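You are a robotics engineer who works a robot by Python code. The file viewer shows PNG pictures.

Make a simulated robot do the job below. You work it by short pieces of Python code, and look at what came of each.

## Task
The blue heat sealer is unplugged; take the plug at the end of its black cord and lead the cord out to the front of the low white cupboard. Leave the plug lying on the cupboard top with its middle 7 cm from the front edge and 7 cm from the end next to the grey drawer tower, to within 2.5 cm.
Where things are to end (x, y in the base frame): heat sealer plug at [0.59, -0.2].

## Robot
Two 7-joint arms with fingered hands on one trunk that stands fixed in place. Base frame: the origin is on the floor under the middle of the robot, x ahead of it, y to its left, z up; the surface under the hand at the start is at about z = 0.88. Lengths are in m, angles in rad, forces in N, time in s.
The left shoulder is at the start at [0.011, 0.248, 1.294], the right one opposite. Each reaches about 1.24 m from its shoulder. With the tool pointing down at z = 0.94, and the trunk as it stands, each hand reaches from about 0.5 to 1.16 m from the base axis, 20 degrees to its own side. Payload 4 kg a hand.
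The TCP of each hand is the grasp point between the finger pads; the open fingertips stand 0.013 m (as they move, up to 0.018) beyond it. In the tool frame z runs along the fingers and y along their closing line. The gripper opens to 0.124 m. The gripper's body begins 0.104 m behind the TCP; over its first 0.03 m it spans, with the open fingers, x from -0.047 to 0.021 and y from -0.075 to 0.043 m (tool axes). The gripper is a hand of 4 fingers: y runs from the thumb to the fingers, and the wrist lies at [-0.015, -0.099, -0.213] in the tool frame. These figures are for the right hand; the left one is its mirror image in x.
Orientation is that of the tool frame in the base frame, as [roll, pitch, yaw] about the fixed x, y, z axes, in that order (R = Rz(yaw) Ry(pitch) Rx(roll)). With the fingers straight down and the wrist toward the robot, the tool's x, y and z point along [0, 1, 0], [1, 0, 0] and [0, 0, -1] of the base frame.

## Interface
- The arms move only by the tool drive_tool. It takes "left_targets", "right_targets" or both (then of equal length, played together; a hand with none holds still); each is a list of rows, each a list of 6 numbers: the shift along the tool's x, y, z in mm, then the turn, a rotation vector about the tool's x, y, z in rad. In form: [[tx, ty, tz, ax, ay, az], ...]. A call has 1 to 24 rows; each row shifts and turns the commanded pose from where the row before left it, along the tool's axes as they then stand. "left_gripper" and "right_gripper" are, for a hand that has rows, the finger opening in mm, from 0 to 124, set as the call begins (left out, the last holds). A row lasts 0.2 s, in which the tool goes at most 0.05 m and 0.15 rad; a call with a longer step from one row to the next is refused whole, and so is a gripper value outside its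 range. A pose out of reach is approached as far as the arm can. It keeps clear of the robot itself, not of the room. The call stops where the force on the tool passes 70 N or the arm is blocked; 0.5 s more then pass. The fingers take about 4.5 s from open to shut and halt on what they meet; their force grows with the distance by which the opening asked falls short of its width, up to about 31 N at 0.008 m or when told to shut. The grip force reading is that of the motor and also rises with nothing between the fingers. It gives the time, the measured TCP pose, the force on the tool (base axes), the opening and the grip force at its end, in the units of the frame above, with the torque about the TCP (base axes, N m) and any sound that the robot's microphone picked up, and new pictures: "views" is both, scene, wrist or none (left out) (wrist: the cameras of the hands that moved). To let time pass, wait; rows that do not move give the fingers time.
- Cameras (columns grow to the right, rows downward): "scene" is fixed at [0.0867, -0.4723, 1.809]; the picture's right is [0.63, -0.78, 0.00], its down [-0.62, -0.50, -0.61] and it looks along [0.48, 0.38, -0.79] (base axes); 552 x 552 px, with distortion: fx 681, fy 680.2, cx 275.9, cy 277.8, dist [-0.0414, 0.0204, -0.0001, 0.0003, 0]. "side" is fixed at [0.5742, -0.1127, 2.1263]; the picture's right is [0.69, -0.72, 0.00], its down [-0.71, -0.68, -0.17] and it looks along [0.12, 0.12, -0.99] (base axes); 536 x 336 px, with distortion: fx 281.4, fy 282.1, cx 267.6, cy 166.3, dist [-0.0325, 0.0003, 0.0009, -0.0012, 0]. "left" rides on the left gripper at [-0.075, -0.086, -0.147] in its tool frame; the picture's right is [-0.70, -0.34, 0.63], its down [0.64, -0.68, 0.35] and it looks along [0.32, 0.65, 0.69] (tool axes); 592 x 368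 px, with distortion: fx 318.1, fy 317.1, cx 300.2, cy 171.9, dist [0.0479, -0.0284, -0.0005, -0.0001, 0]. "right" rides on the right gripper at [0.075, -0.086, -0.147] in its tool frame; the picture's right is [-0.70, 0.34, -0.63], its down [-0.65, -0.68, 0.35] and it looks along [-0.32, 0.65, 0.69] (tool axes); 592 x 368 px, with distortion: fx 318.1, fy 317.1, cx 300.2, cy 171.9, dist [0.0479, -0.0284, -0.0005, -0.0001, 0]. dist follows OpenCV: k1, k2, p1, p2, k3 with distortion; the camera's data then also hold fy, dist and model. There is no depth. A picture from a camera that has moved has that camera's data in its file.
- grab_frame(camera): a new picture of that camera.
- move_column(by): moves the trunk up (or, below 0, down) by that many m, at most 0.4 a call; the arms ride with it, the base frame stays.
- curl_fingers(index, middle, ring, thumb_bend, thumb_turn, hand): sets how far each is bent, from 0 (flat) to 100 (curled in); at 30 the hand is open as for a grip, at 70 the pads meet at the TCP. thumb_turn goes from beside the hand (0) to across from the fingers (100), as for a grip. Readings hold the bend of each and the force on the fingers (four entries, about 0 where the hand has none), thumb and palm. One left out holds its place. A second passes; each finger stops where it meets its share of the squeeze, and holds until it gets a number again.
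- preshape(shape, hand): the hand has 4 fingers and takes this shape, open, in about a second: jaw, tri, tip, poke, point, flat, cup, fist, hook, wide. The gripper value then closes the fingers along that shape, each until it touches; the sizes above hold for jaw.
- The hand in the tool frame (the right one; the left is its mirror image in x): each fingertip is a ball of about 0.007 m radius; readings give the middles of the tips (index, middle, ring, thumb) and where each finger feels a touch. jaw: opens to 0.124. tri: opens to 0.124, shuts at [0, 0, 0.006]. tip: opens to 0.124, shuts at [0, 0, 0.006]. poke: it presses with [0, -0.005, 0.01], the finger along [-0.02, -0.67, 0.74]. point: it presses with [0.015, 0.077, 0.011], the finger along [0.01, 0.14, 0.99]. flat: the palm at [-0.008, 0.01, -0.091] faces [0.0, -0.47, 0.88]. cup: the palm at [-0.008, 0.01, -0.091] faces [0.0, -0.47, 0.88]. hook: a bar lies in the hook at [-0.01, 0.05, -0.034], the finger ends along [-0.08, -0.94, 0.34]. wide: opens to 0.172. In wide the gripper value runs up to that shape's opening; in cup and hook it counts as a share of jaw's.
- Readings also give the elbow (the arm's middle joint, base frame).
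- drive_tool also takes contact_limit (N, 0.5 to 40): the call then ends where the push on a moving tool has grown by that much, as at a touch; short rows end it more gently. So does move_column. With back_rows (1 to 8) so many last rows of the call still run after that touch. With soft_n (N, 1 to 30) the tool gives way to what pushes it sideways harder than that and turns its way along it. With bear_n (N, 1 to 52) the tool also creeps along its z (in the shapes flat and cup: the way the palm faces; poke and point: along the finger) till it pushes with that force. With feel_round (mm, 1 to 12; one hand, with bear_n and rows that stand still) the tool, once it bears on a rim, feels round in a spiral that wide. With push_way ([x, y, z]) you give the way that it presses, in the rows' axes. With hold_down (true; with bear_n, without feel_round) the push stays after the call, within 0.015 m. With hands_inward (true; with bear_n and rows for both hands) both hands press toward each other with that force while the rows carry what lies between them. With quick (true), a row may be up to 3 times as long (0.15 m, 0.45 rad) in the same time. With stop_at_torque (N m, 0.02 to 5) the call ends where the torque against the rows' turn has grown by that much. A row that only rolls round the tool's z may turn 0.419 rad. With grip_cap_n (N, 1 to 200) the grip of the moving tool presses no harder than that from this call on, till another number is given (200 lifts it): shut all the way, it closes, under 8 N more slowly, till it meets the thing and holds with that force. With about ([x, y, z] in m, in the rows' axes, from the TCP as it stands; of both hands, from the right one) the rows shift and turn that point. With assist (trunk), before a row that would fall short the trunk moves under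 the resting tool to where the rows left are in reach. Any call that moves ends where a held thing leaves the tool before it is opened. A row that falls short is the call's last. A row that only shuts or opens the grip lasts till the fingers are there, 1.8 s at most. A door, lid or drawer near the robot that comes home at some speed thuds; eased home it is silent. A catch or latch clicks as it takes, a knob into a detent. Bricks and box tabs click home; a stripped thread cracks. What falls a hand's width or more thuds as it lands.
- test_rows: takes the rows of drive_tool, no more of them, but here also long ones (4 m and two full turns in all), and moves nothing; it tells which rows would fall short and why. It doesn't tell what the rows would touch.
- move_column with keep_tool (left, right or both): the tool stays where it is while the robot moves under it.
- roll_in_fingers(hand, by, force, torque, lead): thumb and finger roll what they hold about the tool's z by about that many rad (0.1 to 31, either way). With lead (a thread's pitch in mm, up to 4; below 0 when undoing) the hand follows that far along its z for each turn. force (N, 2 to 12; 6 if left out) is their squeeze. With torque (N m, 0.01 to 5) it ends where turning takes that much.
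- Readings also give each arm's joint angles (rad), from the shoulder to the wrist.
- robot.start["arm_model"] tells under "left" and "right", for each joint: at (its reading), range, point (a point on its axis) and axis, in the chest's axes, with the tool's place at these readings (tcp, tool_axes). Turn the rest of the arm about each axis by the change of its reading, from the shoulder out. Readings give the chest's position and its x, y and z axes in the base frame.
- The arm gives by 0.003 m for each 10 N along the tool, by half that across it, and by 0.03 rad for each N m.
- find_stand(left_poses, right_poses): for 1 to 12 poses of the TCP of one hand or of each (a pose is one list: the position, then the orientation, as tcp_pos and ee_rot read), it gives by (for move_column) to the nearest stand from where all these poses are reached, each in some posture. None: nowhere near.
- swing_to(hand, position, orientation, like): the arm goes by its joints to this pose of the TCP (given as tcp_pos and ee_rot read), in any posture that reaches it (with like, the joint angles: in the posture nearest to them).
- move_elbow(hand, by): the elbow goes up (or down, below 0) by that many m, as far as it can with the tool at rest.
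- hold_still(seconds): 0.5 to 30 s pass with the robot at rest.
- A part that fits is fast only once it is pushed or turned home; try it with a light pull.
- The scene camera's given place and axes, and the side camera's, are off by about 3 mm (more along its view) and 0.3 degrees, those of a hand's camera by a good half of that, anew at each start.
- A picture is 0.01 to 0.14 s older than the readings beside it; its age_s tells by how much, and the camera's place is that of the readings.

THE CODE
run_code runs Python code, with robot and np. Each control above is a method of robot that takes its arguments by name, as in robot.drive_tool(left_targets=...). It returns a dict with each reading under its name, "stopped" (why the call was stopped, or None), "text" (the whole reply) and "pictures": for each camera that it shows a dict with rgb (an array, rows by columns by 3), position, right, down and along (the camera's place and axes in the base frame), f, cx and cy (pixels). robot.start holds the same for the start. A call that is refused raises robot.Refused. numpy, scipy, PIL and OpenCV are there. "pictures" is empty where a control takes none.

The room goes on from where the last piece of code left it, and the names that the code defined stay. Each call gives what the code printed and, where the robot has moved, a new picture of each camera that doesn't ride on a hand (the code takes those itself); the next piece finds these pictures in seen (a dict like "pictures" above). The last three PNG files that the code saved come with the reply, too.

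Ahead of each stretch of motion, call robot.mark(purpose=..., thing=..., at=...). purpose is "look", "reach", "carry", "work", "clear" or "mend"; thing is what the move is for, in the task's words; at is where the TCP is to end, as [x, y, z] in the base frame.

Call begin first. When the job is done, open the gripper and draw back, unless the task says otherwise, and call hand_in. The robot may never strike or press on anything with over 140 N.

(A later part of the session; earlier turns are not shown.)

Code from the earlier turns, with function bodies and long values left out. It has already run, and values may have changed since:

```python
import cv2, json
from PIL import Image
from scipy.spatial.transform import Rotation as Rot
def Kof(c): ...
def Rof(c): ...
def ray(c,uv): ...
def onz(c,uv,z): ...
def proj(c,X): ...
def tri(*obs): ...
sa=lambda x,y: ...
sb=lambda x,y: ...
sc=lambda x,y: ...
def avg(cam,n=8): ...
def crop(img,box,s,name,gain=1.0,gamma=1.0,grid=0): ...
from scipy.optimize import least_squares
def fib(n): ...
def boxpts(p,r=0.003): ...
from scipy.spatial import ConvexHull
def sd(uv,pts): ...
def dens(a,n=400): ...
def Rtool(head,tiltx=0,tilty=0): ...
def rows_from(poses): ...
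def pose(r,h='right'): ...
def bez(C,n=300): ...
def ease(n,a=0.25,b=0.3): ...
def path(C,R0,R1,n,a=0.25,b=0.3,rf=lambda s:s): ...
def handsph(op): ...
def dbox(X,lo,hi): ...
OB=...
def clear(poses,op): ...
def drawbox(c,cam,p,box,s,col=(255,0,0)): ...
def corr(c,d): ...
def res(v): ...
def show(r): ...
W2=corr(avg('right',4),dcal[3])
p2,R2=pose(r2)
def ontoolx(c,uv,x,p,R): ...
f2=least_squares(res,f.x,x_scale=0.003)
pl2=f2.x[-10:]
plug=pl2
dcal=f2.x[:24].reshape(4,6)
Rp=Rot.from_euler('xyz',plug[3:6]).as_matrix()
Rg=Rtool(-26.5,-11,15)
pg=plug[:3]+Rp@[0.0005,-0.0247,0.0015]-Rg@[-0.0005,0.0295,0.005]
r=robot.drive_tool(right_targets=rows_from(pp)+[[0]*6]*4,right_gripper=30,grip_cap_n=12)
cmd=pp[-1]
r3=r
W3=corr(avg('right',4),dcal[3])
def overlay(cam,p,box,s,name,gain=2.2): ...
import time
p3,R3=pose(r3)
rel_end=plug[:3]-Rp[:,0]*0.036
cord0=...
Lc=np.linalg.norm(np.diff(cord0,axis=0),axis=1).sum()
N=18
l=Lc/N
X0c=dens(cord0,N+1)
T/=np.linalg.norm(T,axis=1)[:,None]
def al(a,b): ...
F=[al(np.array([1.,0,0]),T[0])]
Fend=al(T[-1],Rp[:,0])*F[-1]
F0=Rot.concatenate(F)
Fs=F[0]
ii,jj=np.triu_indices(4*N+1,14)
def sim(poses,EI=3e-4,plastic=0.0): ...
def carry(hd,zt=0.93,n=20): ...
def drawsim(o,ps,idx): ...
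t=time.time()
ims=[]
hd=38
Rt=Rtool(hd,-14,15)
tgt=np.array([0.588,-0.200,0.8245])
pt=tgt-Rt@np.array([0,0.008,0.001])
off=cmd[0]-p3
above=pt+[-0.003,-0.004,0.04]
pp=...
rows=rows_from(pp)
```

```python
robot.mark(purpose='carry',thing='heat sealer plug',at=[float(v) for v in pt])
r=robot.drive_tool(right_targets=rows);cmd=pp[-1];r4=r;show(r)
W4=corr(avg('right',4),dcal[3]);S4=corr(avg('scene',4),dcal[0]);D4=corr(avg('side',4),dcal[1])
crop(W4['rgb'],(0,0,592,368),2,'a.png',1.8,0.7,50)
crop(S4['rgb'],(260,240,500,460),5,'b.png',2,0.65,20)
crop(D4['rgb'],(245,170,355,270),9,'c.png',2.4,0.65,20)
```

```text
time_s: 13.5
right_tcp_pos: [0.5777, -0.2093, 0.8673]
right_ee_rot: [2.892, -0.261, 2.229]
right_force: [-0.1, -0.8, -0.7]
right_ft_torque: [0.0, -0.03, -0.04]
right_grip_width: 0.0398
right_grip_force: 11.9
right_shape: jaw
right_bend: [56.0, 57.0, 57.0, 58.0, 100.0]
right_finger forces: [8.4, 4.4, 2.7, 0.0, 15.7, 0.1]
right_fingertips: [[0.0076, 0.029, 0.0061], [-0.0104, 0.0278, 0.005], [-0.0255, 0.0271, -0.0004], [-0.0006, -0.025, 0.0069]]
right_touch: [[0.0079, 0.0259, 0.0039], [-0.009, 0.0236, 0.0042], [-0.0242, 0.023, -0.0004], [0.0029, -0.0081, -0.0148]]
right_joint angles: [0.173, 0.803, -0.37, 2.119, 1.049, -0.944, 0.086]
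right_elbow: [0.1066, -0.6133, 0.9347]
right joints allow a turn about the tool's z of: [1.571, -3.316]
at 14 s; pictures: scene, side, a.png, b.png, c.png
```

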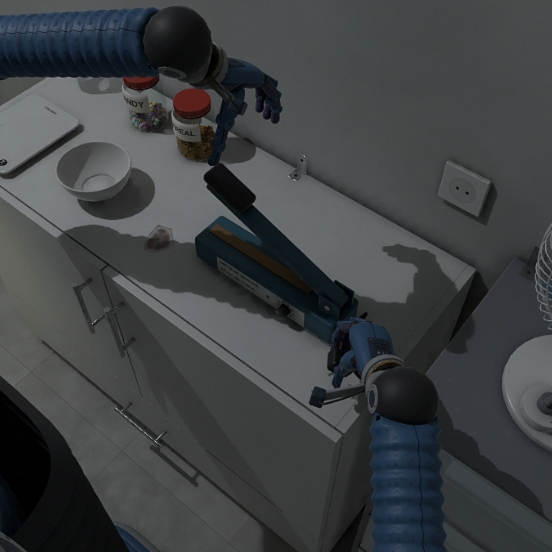

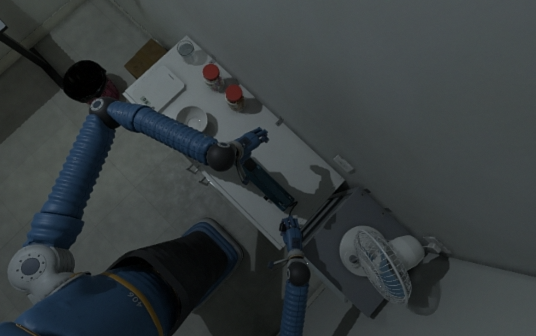

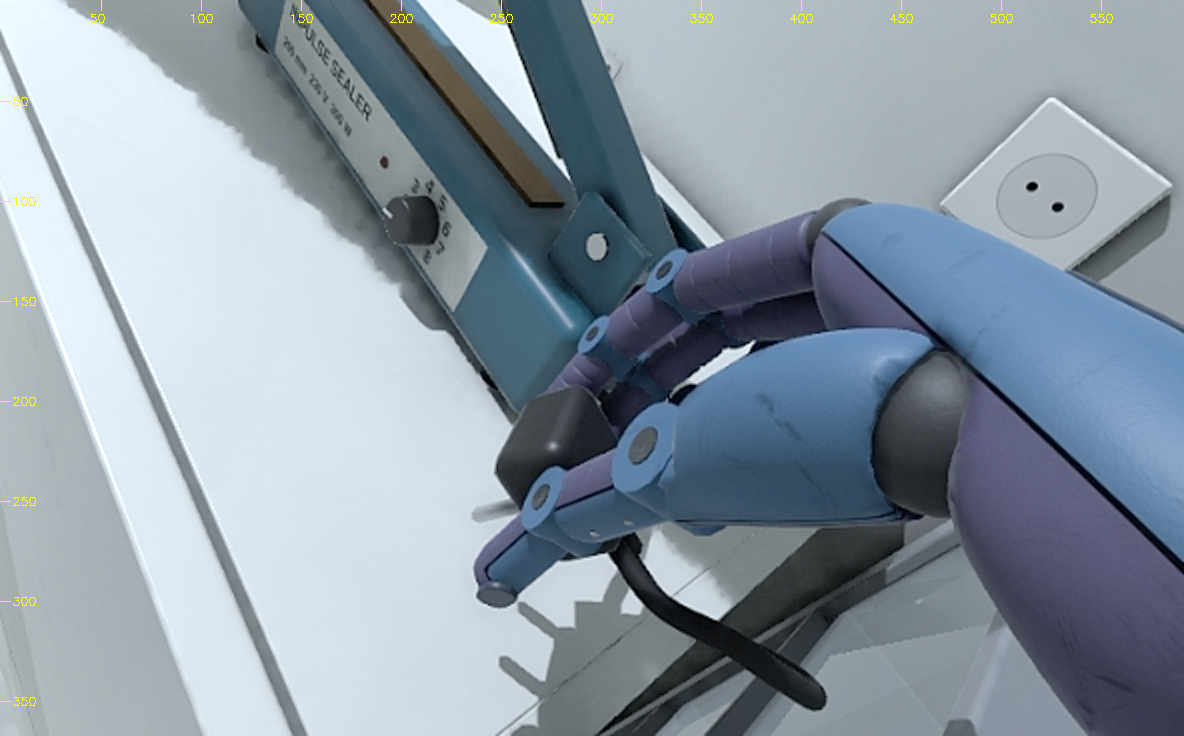

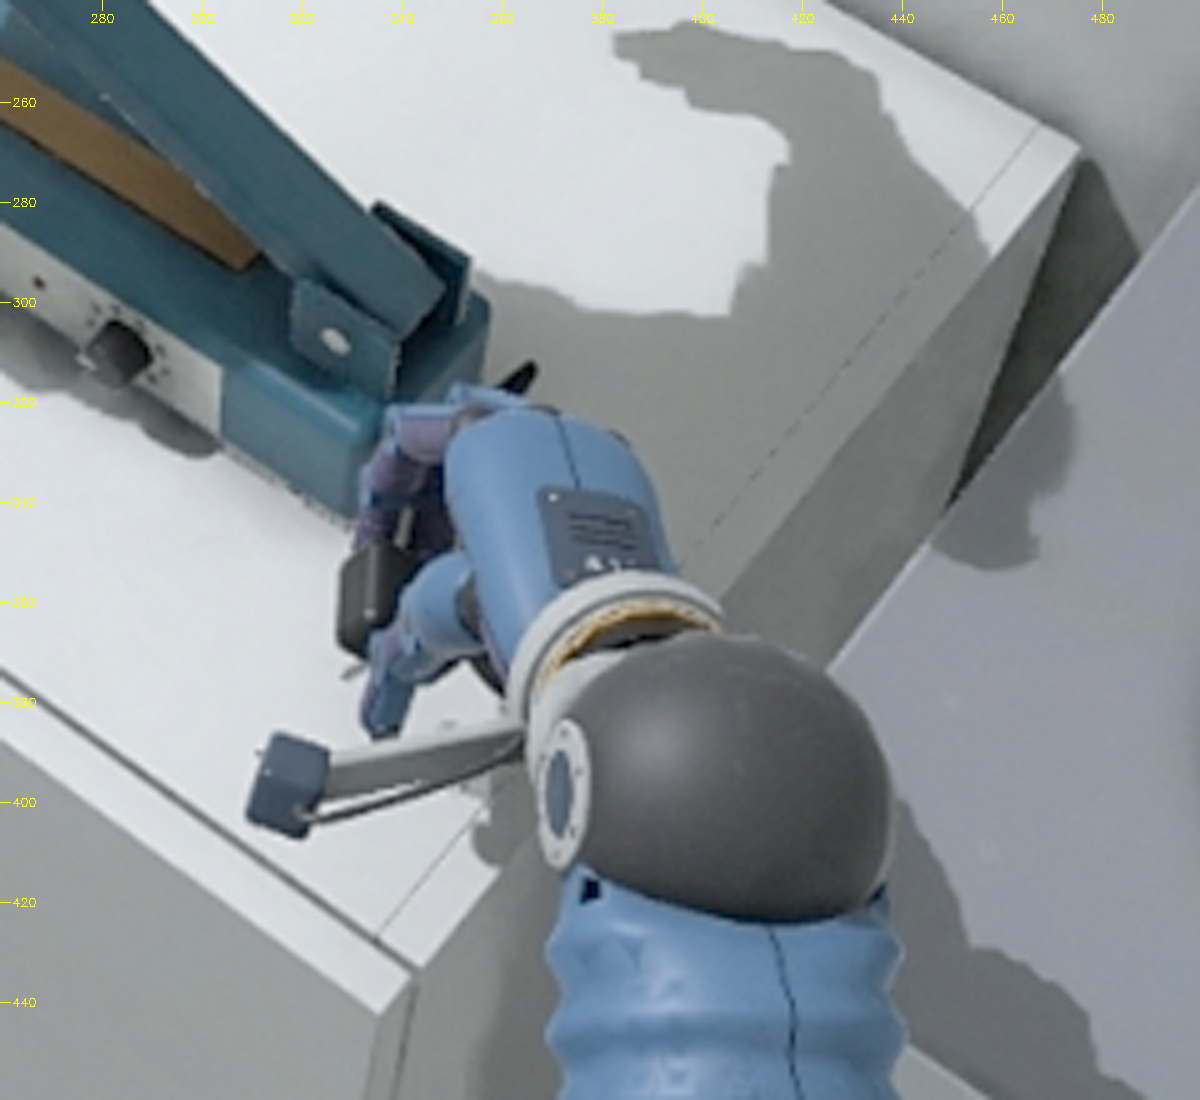

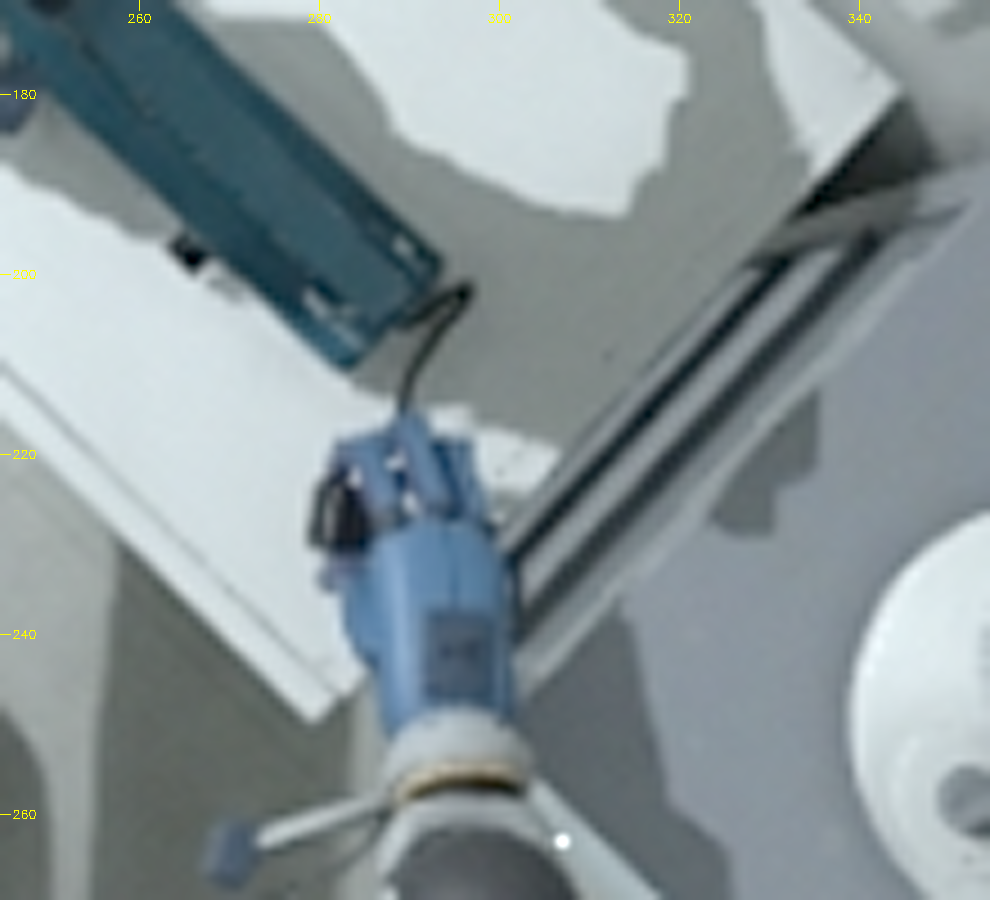

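```python
W4=corr(avg('right',10),dcal[3]);S4=corr(avg('scene',10),dcal[0]);D4=corr(avg('side',10),dcal[1])
crop(W4['rgb'],(225,150,445,368),5.5,'a.png',2.2,0.55,20)
crop(S4['rgb'],(315,300,405,420),10,'b.png',2.4,0.55,10)
crop(D4['rgb'],(272,192,317,250),20,'c.png',2.6,0.6,10)
for q in [(289,205.5),(293,203.7),(296.5,201.5),(294,205),(291,209),(289.3,214.5)]: print(q,onz(D4,q,0.802),onz(D4,q,0.84))
for q in [(622,560),(650,598),(700,628),(760,662),(818,703)]: print(q,[onz(W4,sc(*q),z) for z in (0.78,0.80,0.82,0.84)])
```

```text
(289, 205.5) [ 0.6752 -0.1607  0.802 ] [ 0.6723 -0.1594  0.84  ]
(293, 203.7) [ 0.6942 -0.1686  0.802 ] [ 0.6908 -0.167   0.84  ]
(296.5, 201.5) [ 0.713  -0.1735  0.802 ] [ 0.7091 -0.1718  0.84  ]
(294, 205) [ 0.6931 -0.1761  0.802 ] [ 0.6897 -0.1743  0.84  ]
(291, 209) [ 0.6699 -0.1785  0.802 ] [ 0.6671 -0.1766  0.84  ]
(289.3, 214.5) [ 0.6459 -0.19    0.802 ] [ 0.6439 -0.1878  0.84  ]
(622, 560) [array([ 0.6601, -0.2278,  0.78  ]), array([ 0.6419, -0.2298,  0.8   ]), array([ 0.6237, -0.2318,  0.82  ]), array([ 0.6056, -0.2338,  0.84  ])]
(650, 598) [array([ 0.6613, -0.2475,  0.78  ]), array([ 0.643 , -0.2477,  0.8   ]), array([ 0.6248, -0.2479,  0.82  ]), array([ 0.6065, -0.2482,  0.84  ])]
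(700, 628) [array([ 0.676 , -0.2697,  0.78  ]), array([ 0.6564, -0.268 ,  0.8   ]), array([ 0.6368, -0.2662,  0.82  ]), array([ 0.6172, -0.2644,  0.84  ])]
(760, 662) [array([ 0.6947, -0.2964,  0.78  ]), array([ 0.6734, -0.2922,  0.8   ]), array([ 0.6521, -0.2881,  0.82  ]), array([ 0.6309, -0.2839,  0.84  ])]
(818, 703) [array([ 0.71  , -0.3247,  0.78  ]), array([ 0.6873, -0.318 ,  0.8   ]), array([ 0.6647, -0.3113,  0.82  ]), array([ 0.642 , -0.3046,  0.84  ])]
at 14 s; pictures: a.png, b.png, c.png
```

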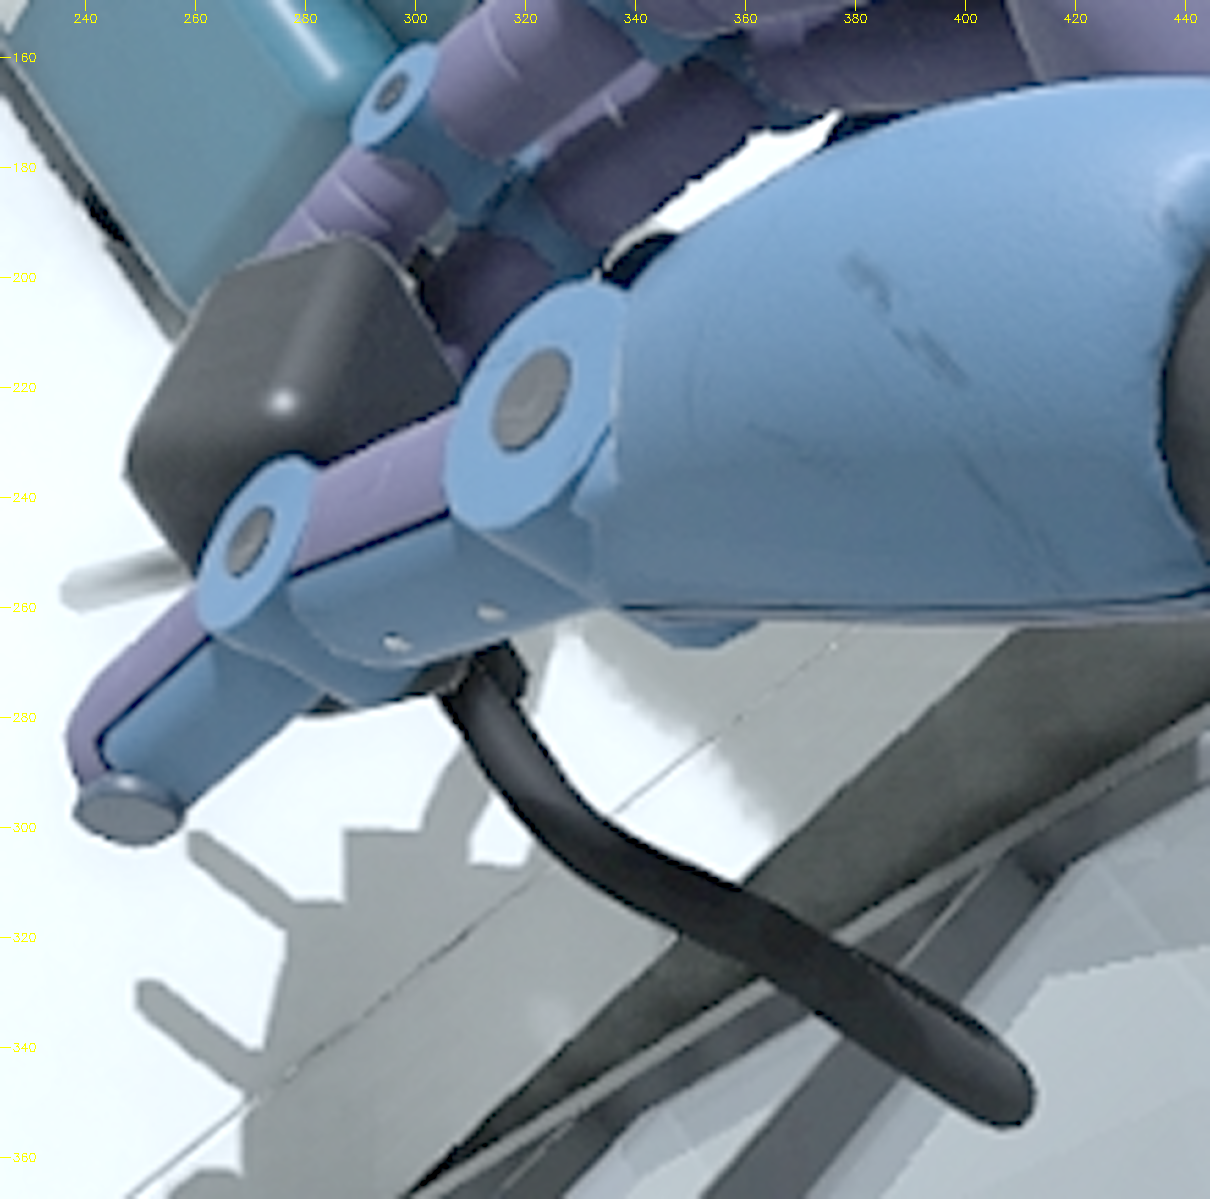

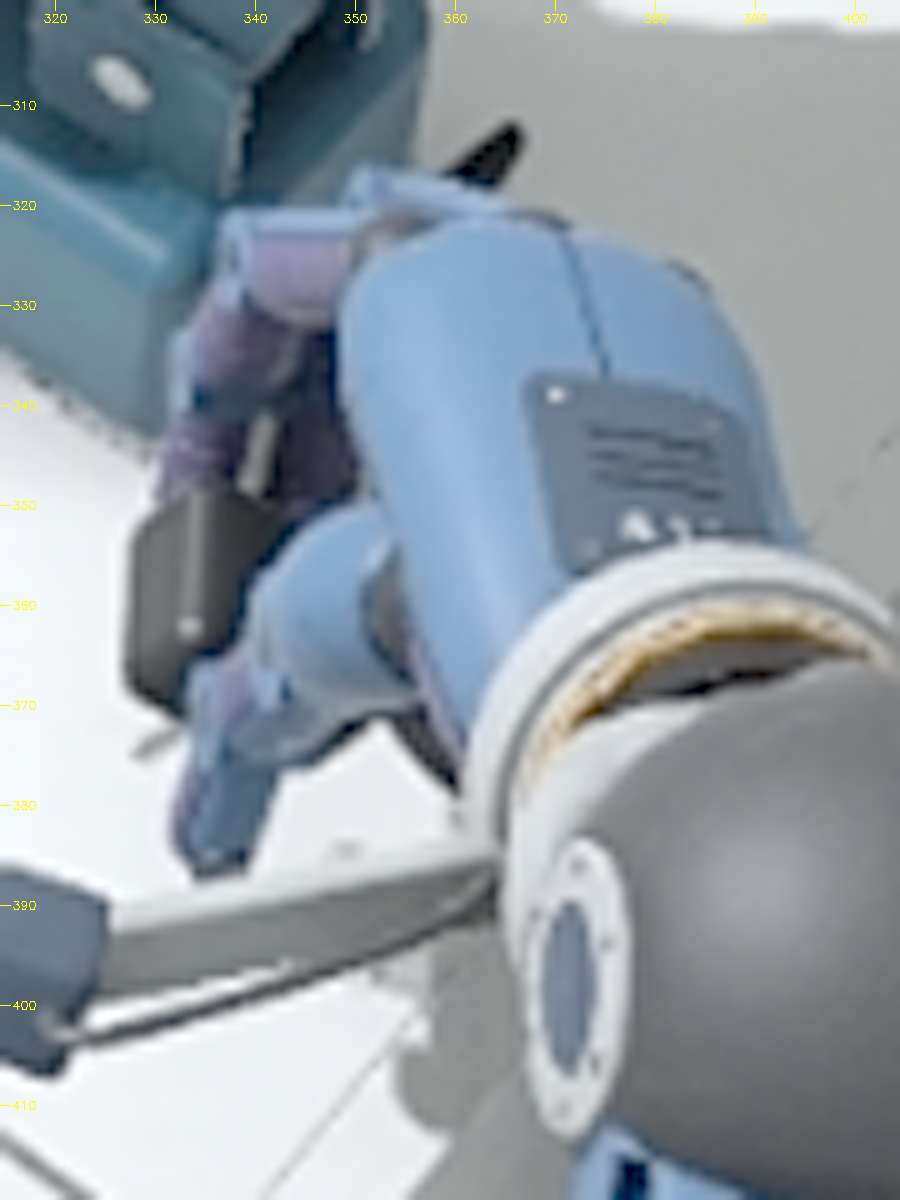

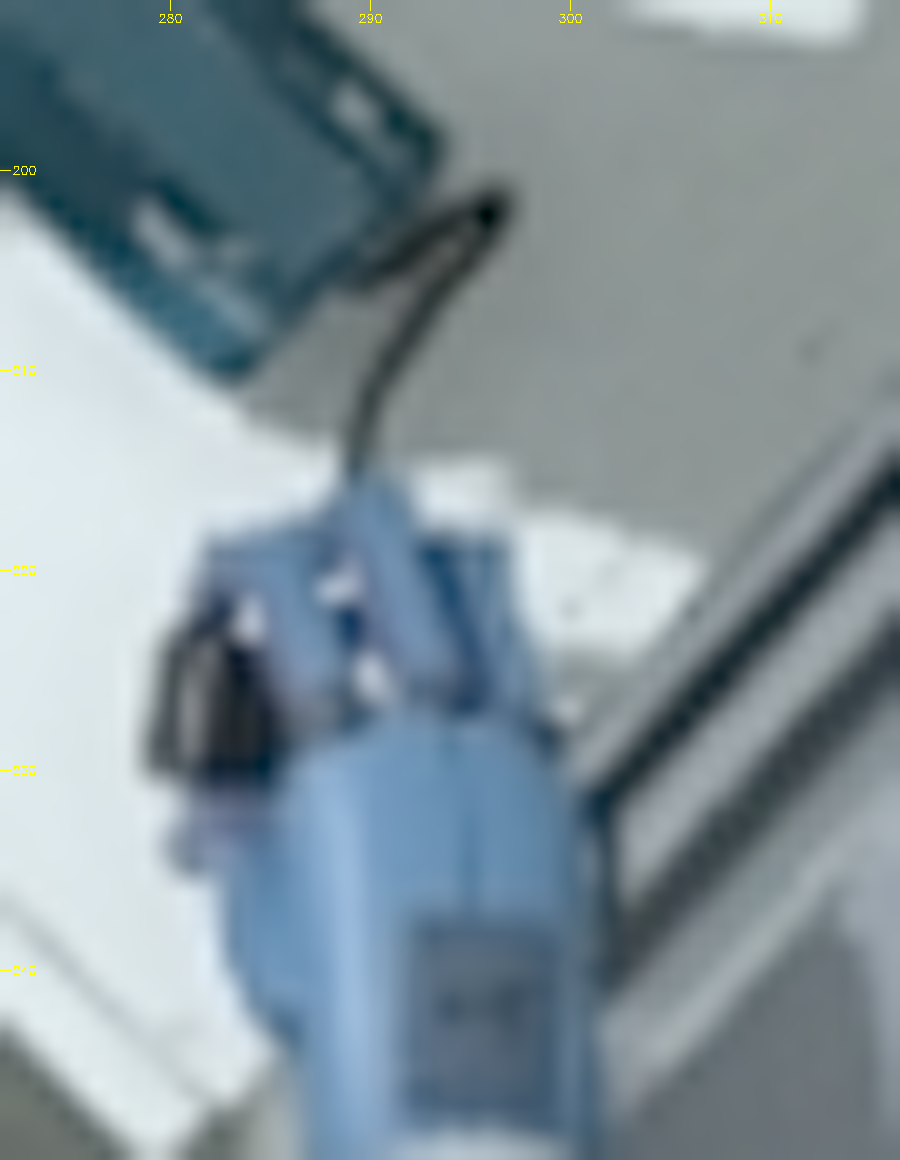

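```python
p4,R4=pose(r4)
sil4=[(W4,[(247.3,235),(249,228),(256,213),(263,200.5),(268,197),(278,194.5),(287,192.5),(292,194),(300,205),(308,218),(251,244),(259,255),(279,279.6),(286,279.3),(303,276.3),(308,273.5)]),
(S4,[(327.7,352.5),(327.3,360),(327,367.5),(328,369.3),(332,371.2),(331,349.8),(334.5,348.3),(340,350.3),(344,376),(348,373.5)]),
(D4,[(280,222.5),(279.2,226),(278.7,229.5),(282,221)])]
dR=R4@R3.T;q0=np.r_[p4+dR@(plug[:3]-p3),Rot.from_matrix(dR@Rp).as_euler('xyz')]
def res4(v):
    B=boxpts(np.r_[v[:6],plug[6:9]],plug[9]);out=list(v[6:]/0.7)
    for i,(c,pts) in enumerate(sil4): out+=list(sd(proj(c,B)+v[6+2*i:8+2*i],pts)/0.5)
    return np.array(out)
g=least_squares(res4,np.r_[q0,np.zeros(6)],x_scale=0.01);pl4=np.r_[g.x[:6],plug[6:]];print(g.cost,pl4,np.degrees(pl4[3:6]),g.x[6:],q0)
Rp4=Rot.from_euler('xyz',pl4[3:6]).as_matrix()
print('relief',pl4[:3]-Rp4[:,0]*0.02,pl4[:3]-Rp4[:,0]*0.036,proj(W4,[pl4[:3]-Rp4[:,0]*0.02,pl4[:3]-Rp4[:,0]*0.036]))
cw=dens(np.array([(311,276),(318,288),(327,299),(337,306),(355,315),(370,324),(390,337),(408,350)]),200)
for q in [(355.5,371),(358,374),(360.5,376.5)]:
    rr=[tri((S4,q),(W4,w)) for w in cw];e=np.array([r_[1][0] for r_ in rr]);i=e.argmin();print(q,cw[i],rr[i],Rp4.T@(rr[i][0]-pl4[:3]))
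print('u-turn',tri((S4,(365.3,313)),(D4,(296,202))))
# apparent width along the near strand, against the width seen at a known distance
def width(c,uv,d):
    from scipy.ndimage import map_coordinates
    d=np.array(d,float);n=np.array([-d[1],d[0]])/np.linalg.norm(d);t=np.linspace(-11,11,221);q=np.array(uv)+t[:,None]*n
    v=map_coordinates(c['rgb'].mean(2),[q[:,1],q[:,0]],order=1);gr=np.gradient(v)
    return t[110+gr[110:].argmax()]-t[gr[:110].argmin()]
X=np.array([0.824,-0.2235,0.85]);uv=proj(W2,X)[0];w=width(W2,uv,(0.63,-0.77));dep=(X-W2['position'])@W2['along'];print(w,dep,w*dep/318)
for i in (15,30,50,75): print(cw[i],width(W4,cw[i],cw[i+3]-cw[i-3]))
```

```text
15.610797665155044 [ 0.5824 -0.2078  0.8683  0.027  -0.5601  2.1847  0.0392  0.0354  0.0234  0.0054] [  1.5465 -32.0922 125.1729] [-0.1222  0.1923  0.0419 -0.4177  0.26   -1.5568] [ 0.581  -0.2066  0.8666 -0.0833 -0.5561  2.2499]
relief [ 0.5921 -0.2216  0.8577] [ 0.5999 -0.2327  0.8492] [[300.1779 258.1296]
 [311.6765 275.2876]]
(355.5, 371) [311. 276.] (array([ 0.5898, -0.2339,  0.8594]), [0.0001, 0.0001]) [-0.0264  0.0091  0.0058]
(358, 374) [316.9648 286.2253] (array([ 0.5863, -0.2407,  0.8625]), [0.0, 0.0]) [-0.0278  0.016   0.0101]
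(360.5, 376.5) [324.5897 296.0541] (array([ 0.5827, -0.2474,  0.867 ]), [0.0001, 0.0001]) [-0.0283  0.023   0.0156]
u-turn (array([ 0.7073, -0.1733,  0.8344]), [0.0016, 0.0016])
15.200000000000003 0.13692746261202776 0.006544960477052901
[315.709  284.0726] 12.8
[321.0389 291.7142] 12.700000000000003
[329.4964 300.7475] 12.2
[342.7394 308.8697] 12.399999999999999
at 14 s; pictures: none, as the robot has not moved
```

```python
r=robot.hold_still(seconds=2);print(r['text'])
W5=corr(avg('right',10),dcal[3])
crop(W5['rgb'],(270,245,430,368),8,'a.png',4,0.6,20)
```

```text
time_s: 15.5
left_tcp_pos: [0.7001, 0.0847, 1.0957]
left_ee_rot: [-3.14, -0.001, 1.571]
left_force: [0.2, -0.8, 0.1]
left_mean force: [0.27, -0.04, -0.03]
left_ft_torque: [0.01, 0.03, 0.03]
left_grip_width: 0.124
left_grip_force: 0.1
left_shape: jaw
left_bend: [30.0, 30.0, 30.0, 30.0, 98.0]
left_finger forces: [0.0, 0.1, 0.0, 0.0, 0.0, 0.1]
left_fingertips: [[-0.0089, 0.0682, 0.0051], [0.0091, 0.0687, 0.0045], [0.0263, 0.0702, 0.0006], [0.0005, -0.0696, 0.0017]]
left_joint angles: [1.297, 0.653, -1.199, 1.998, 0.831, -1.623, 1.185]
left_elbow: [0.4313, 0.5361, 1.1903]
right_tcp_pos: [0.5777, -0.2092, 0.8674]
right_ee_rot: [2.892, -0.261, 2.229]
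right_force: [0.3, -0.4, 0.1]
right_mean force: [-0.17, -0.15, -0.25]
right_ft_torque: [0.05, -0.05, -0.02]
right_grip_width: 0.0398
right_grip_force: 11.9
right_shape: jaw
right_bend: [56.0, 57.0, 57.0, 58.0, 100.0]
right_finger forces: [8.4, 4.5, 2.6, 0.0, 15.7, 0.0]
right_fingertips: [[0.0076, 0.029, 0.0061], [-0.0104, 0.0278, 0.005], [-0.0255, 0.0271, -0.0004], [-0.0006, -0.025, 0.0069]]
right_touch: [[0.0078, 0.025, 0.0042], [-0.009, 0.023, 0.0043], [-0.0249, 0.0227, -0.0012], [0.0035, -0.0082, -0.0145]]
right_joint angles: [0.173, 0.803, -0.37, 2.119, 1.049, -0.944, 0.087]
right_elbow: [0.1066, -0.6133, 0.9347]
trunk travel left (down, up): [-0.449, 0.029]
chest position: [-0.0238, -0.0017, 1.2924]
chest axes: [[1.0, 0.0, -0.0065], [0.0, 1.0, 0.001], [0.0065, -0.001, 1.0]]
at 16 s; pictures: scene, side, a.png
```

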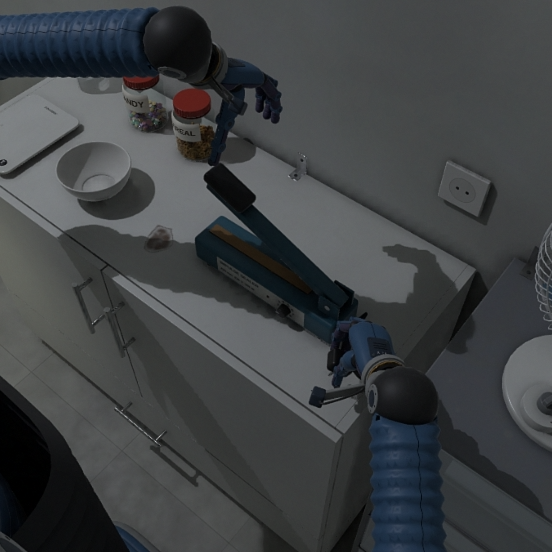

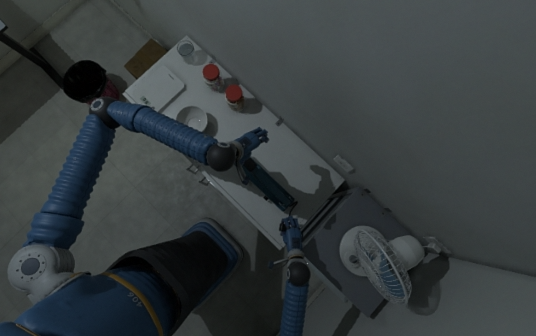

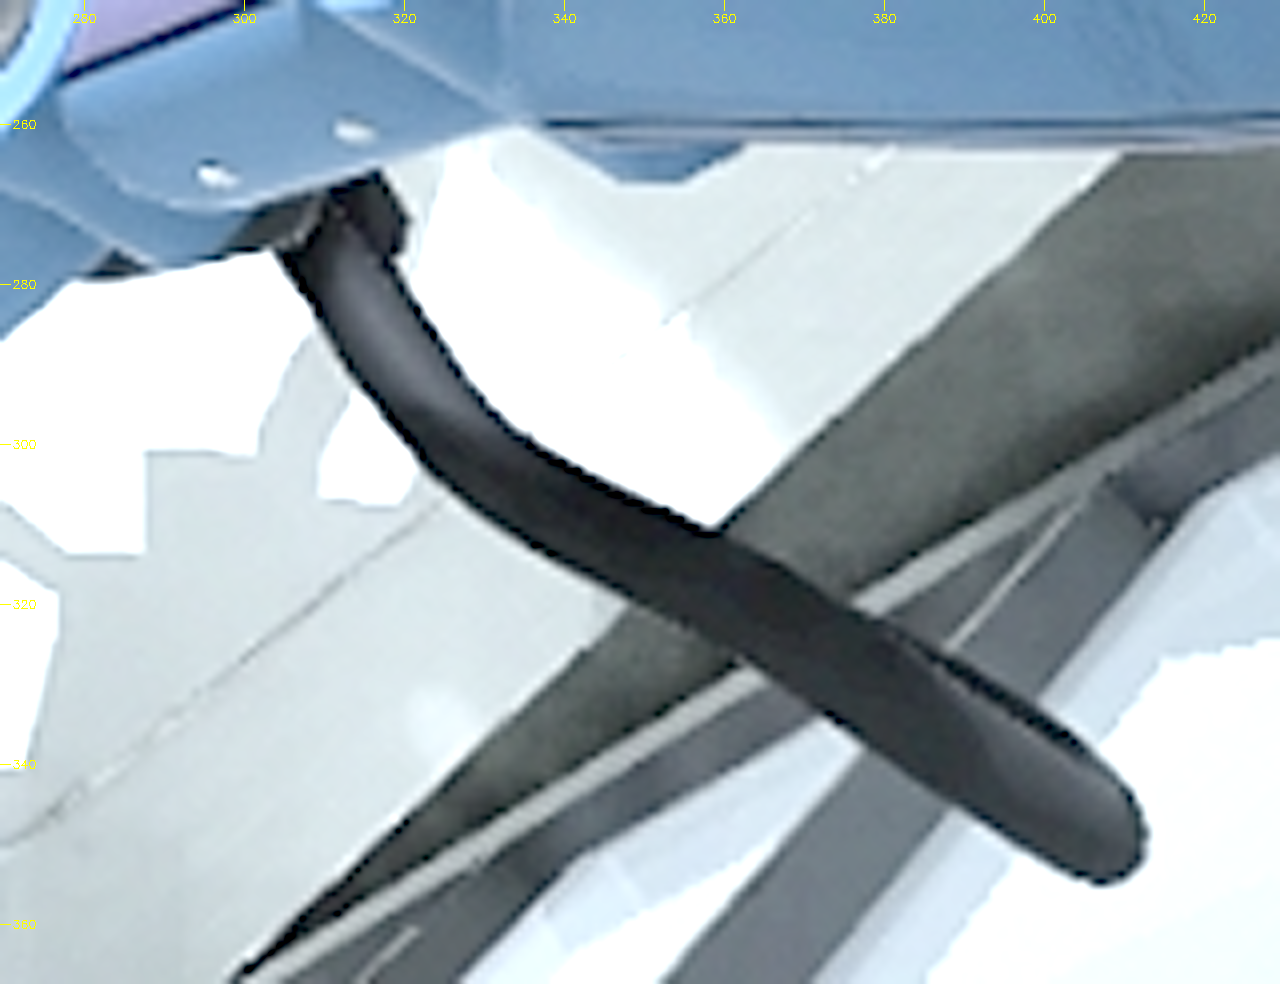

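```python
dv=np.array([0.588,-0.2005,0.8238])-pl4[:3]
pp=path([cmd[0],cmd[0]+dv*[1,1,0.5],cmd[0]+dv],cmd[1],cmd[1],10,0.1,0.3)
print(clear([(p4+dv,R4)],0.056))
robot.mark(purpose='carry',thing='heat sealer plug',at=[float(v) for v in p4+dv])
r=robot.drive_tool(right_targets=rows_from(pp),contact_limit=3);r5=r;show(r);print(p4+dv,r['stopped'])
if not r['stopped']: cmd=pp[-1]
def look():
    W=corr(avg('right',6),dcal[3]);S_=corr(avg('scene',6),dcal[0]);D_=corr(avg('side',6),dcal[1])
    crop(W['rgb'],(170,130,480,368),4,'a.png',2,0.6,20)
    crop(S_['rgb'],(290,290,440,450),6,'b.png',2,0.65,20)
    crop(D_['rgb'],(262,185,332,260),13,'c.png',2.4,0.65,10)
    return W,S_,D_
W5,S5,D5=look()
```

```text
{'wall': (0.29, 0, 9), 'socket': (0.282, 0, 9), 'tower': (0.041, 0, 15), 'fan': (0.095, 0, 17), 'sealer': (0.013, 0, 4), 'bracket': (0.021, 0, 7), 'lever': (0.061, 0, 4), 'top': (0.005, 0, 3)}
time_s: 18.2
right_tcp_pos: [0.5841, -0.201, 0.8264]
right_ee_rot: [2.893, -0.261, 2.231]
right_force: [-1.5, 0.7, 1.1]
right_ft_torque: [-0.01, -0.04, -0.01]
right_grip_width: 0.0397
right_grip_force: 12.2
right_shape: jaw
right_bend: [56.0, 57.0, 57.0, 58.0, 100.0]
right_finger forces: [8.3, 4.2, 3.2, 0.0, 15.9, 0.0]
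right_fingertips: [[0.0076, 0.029, 0.0061], [-0.0104, 0.0278, 0.005], [-0.0255, 0.0271, -0.0004], [0.0006, -0.0255, 0.0081]]
right_touch: [[0.0084, 0.0248, 0.0039], [-0.009, 0.0236, 0.004], [-0.0248, 0.0236, -0.0013], [0.0029, -0.0081, -0.0152]]
right_joint angles: [0.161, 0.77, -0.405, 2.063, 1.021, -0.897, 0.044]
right_elbow: [0.1047, -0.5993, 0.9229]
right joints allow a turn about the tool's z of: [1.745, -3.316]
stopped in row 10 (right hand): the force on the tool changed by as much as was asked; the commanded pose now lies on the row's line, as far along as the tool got
[ 0.5833 -0.202   0.8228] stopped in row 10 (right hand): the force on the tool changed by as much as was asked; the commanded pose now lies on the row's line, as far along as the tool got
at 18 s; pictures: scene, side, a.png, b.png, c.png
```

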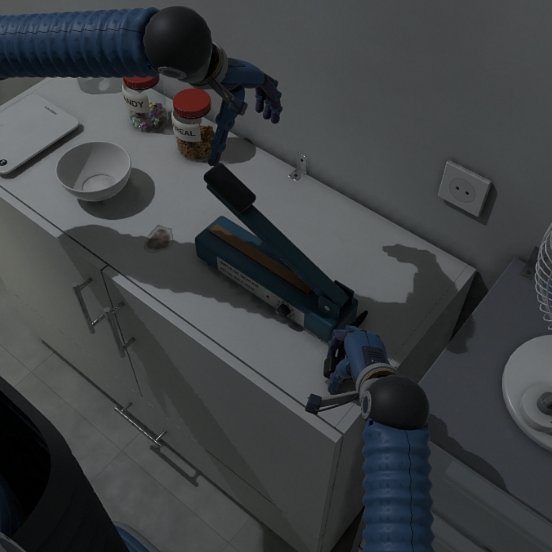

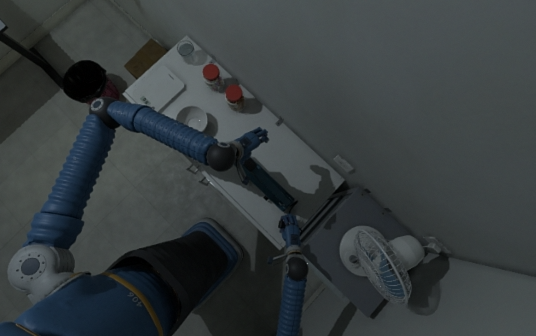

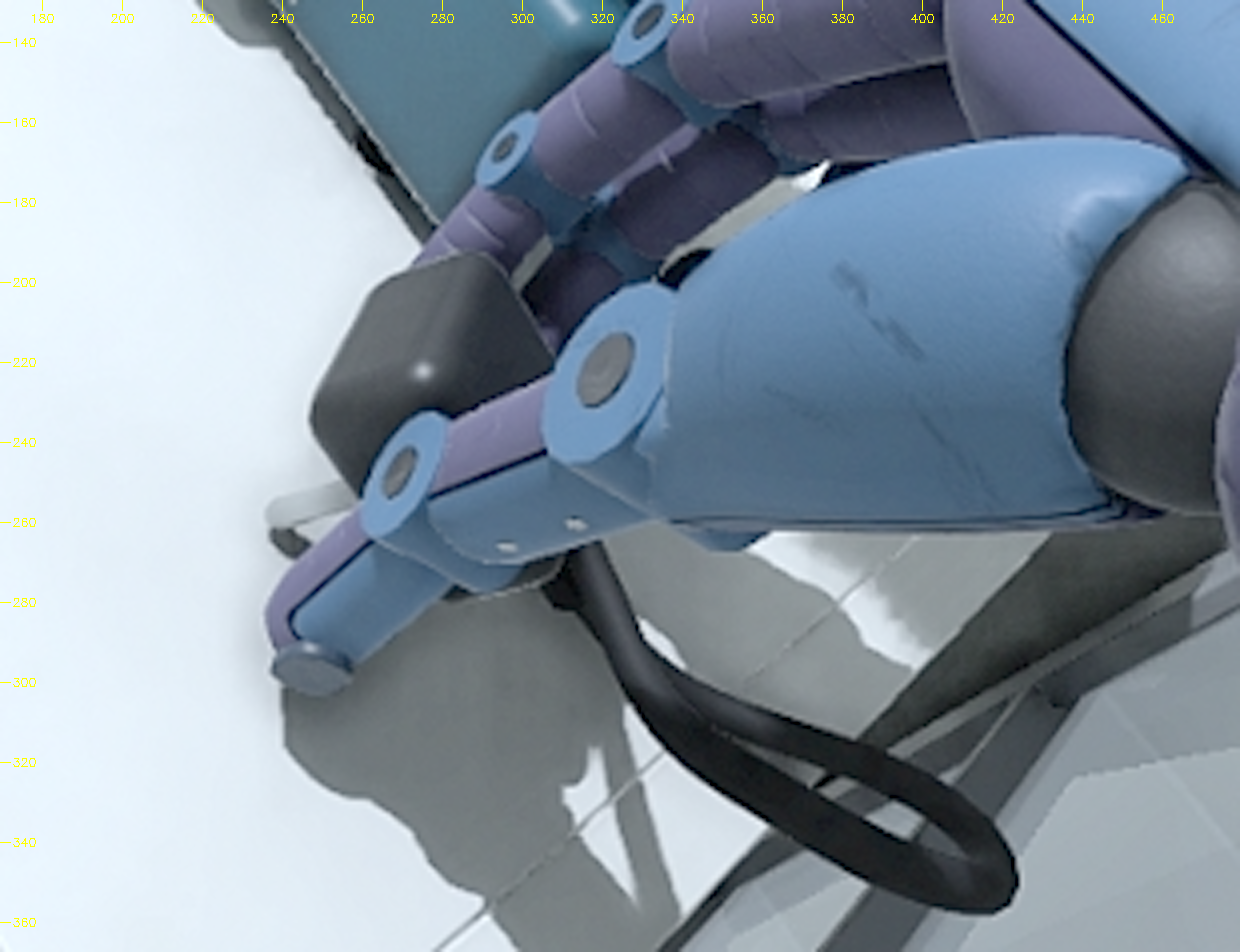

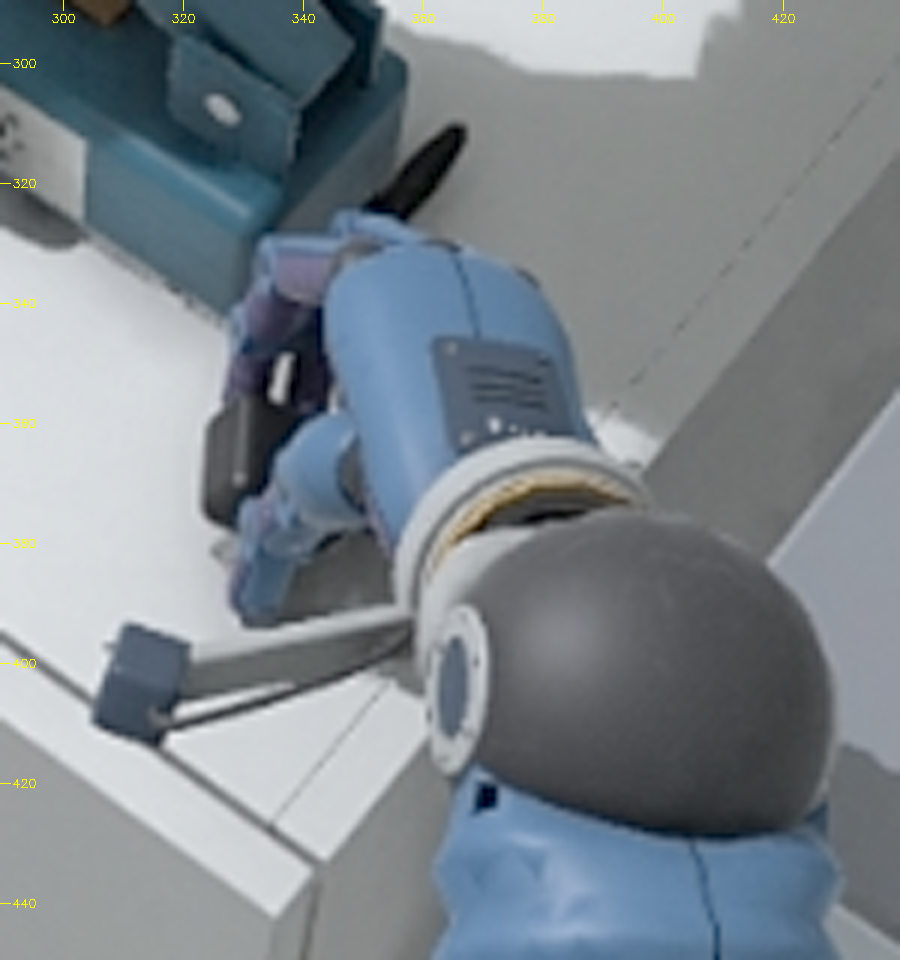

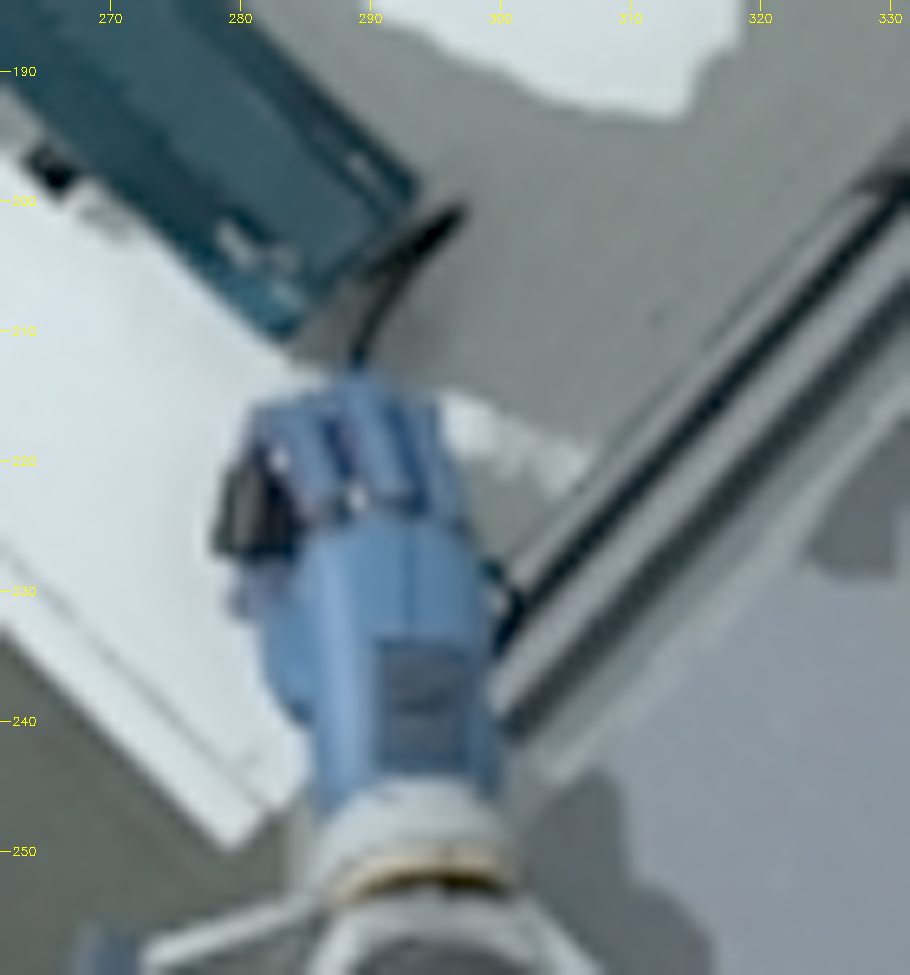

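```python
p5,R5=pose(r5)
away=p5+[-0.05,-0.055,0.15]
robot.mark(purpose='clear',thing='heat sealer plug',at=[float(v) for v in away])
r=robot.drive_tool(right_targets=[[0]*6],right_gripper=60);r6=r;show(r)
W6,S6,D6=look()
```

```text
time_s: 19.5
right_tcp_pos: [0.584, -0.2012, 0.8262]
right_ee_rot: [2.893, -0.261, 2.23]
right_force: [-1.1, -0.9, 1.0]
right_mean force: [-0.92, -0.42, 0.57]
right_ft_torque: [-0.01, 0.0, -0.03]
right_grip_width: 0.0618
right_grip_force: 0.0
right_shape: jaw
right_bend: [50.0, 51.0, 49.0, 50.0, 100.0]
right_finger forces: [0.0, 0.0, 0.0, 0.0, 0.0, 0.0]
right_fingertips: [[0.0078, 0.0375, 0.0053], [-0.0094, 0.0376, 0.005], [-0.0248, 0.0402, 0.0003], [-0.0007, -0.0385, 0.0061]]
right_joint angles: [0.161, 0.77, -0.407, 2.063, 1.023, -0.899, 0.044]
right_elbow: [0.1047, -0.5993, 0.9229]
right joints allow a turn about the tool's z of: [1.745, -3.316]
at 19 s; pictures: scene, side, a.png, b.png, c.png
```

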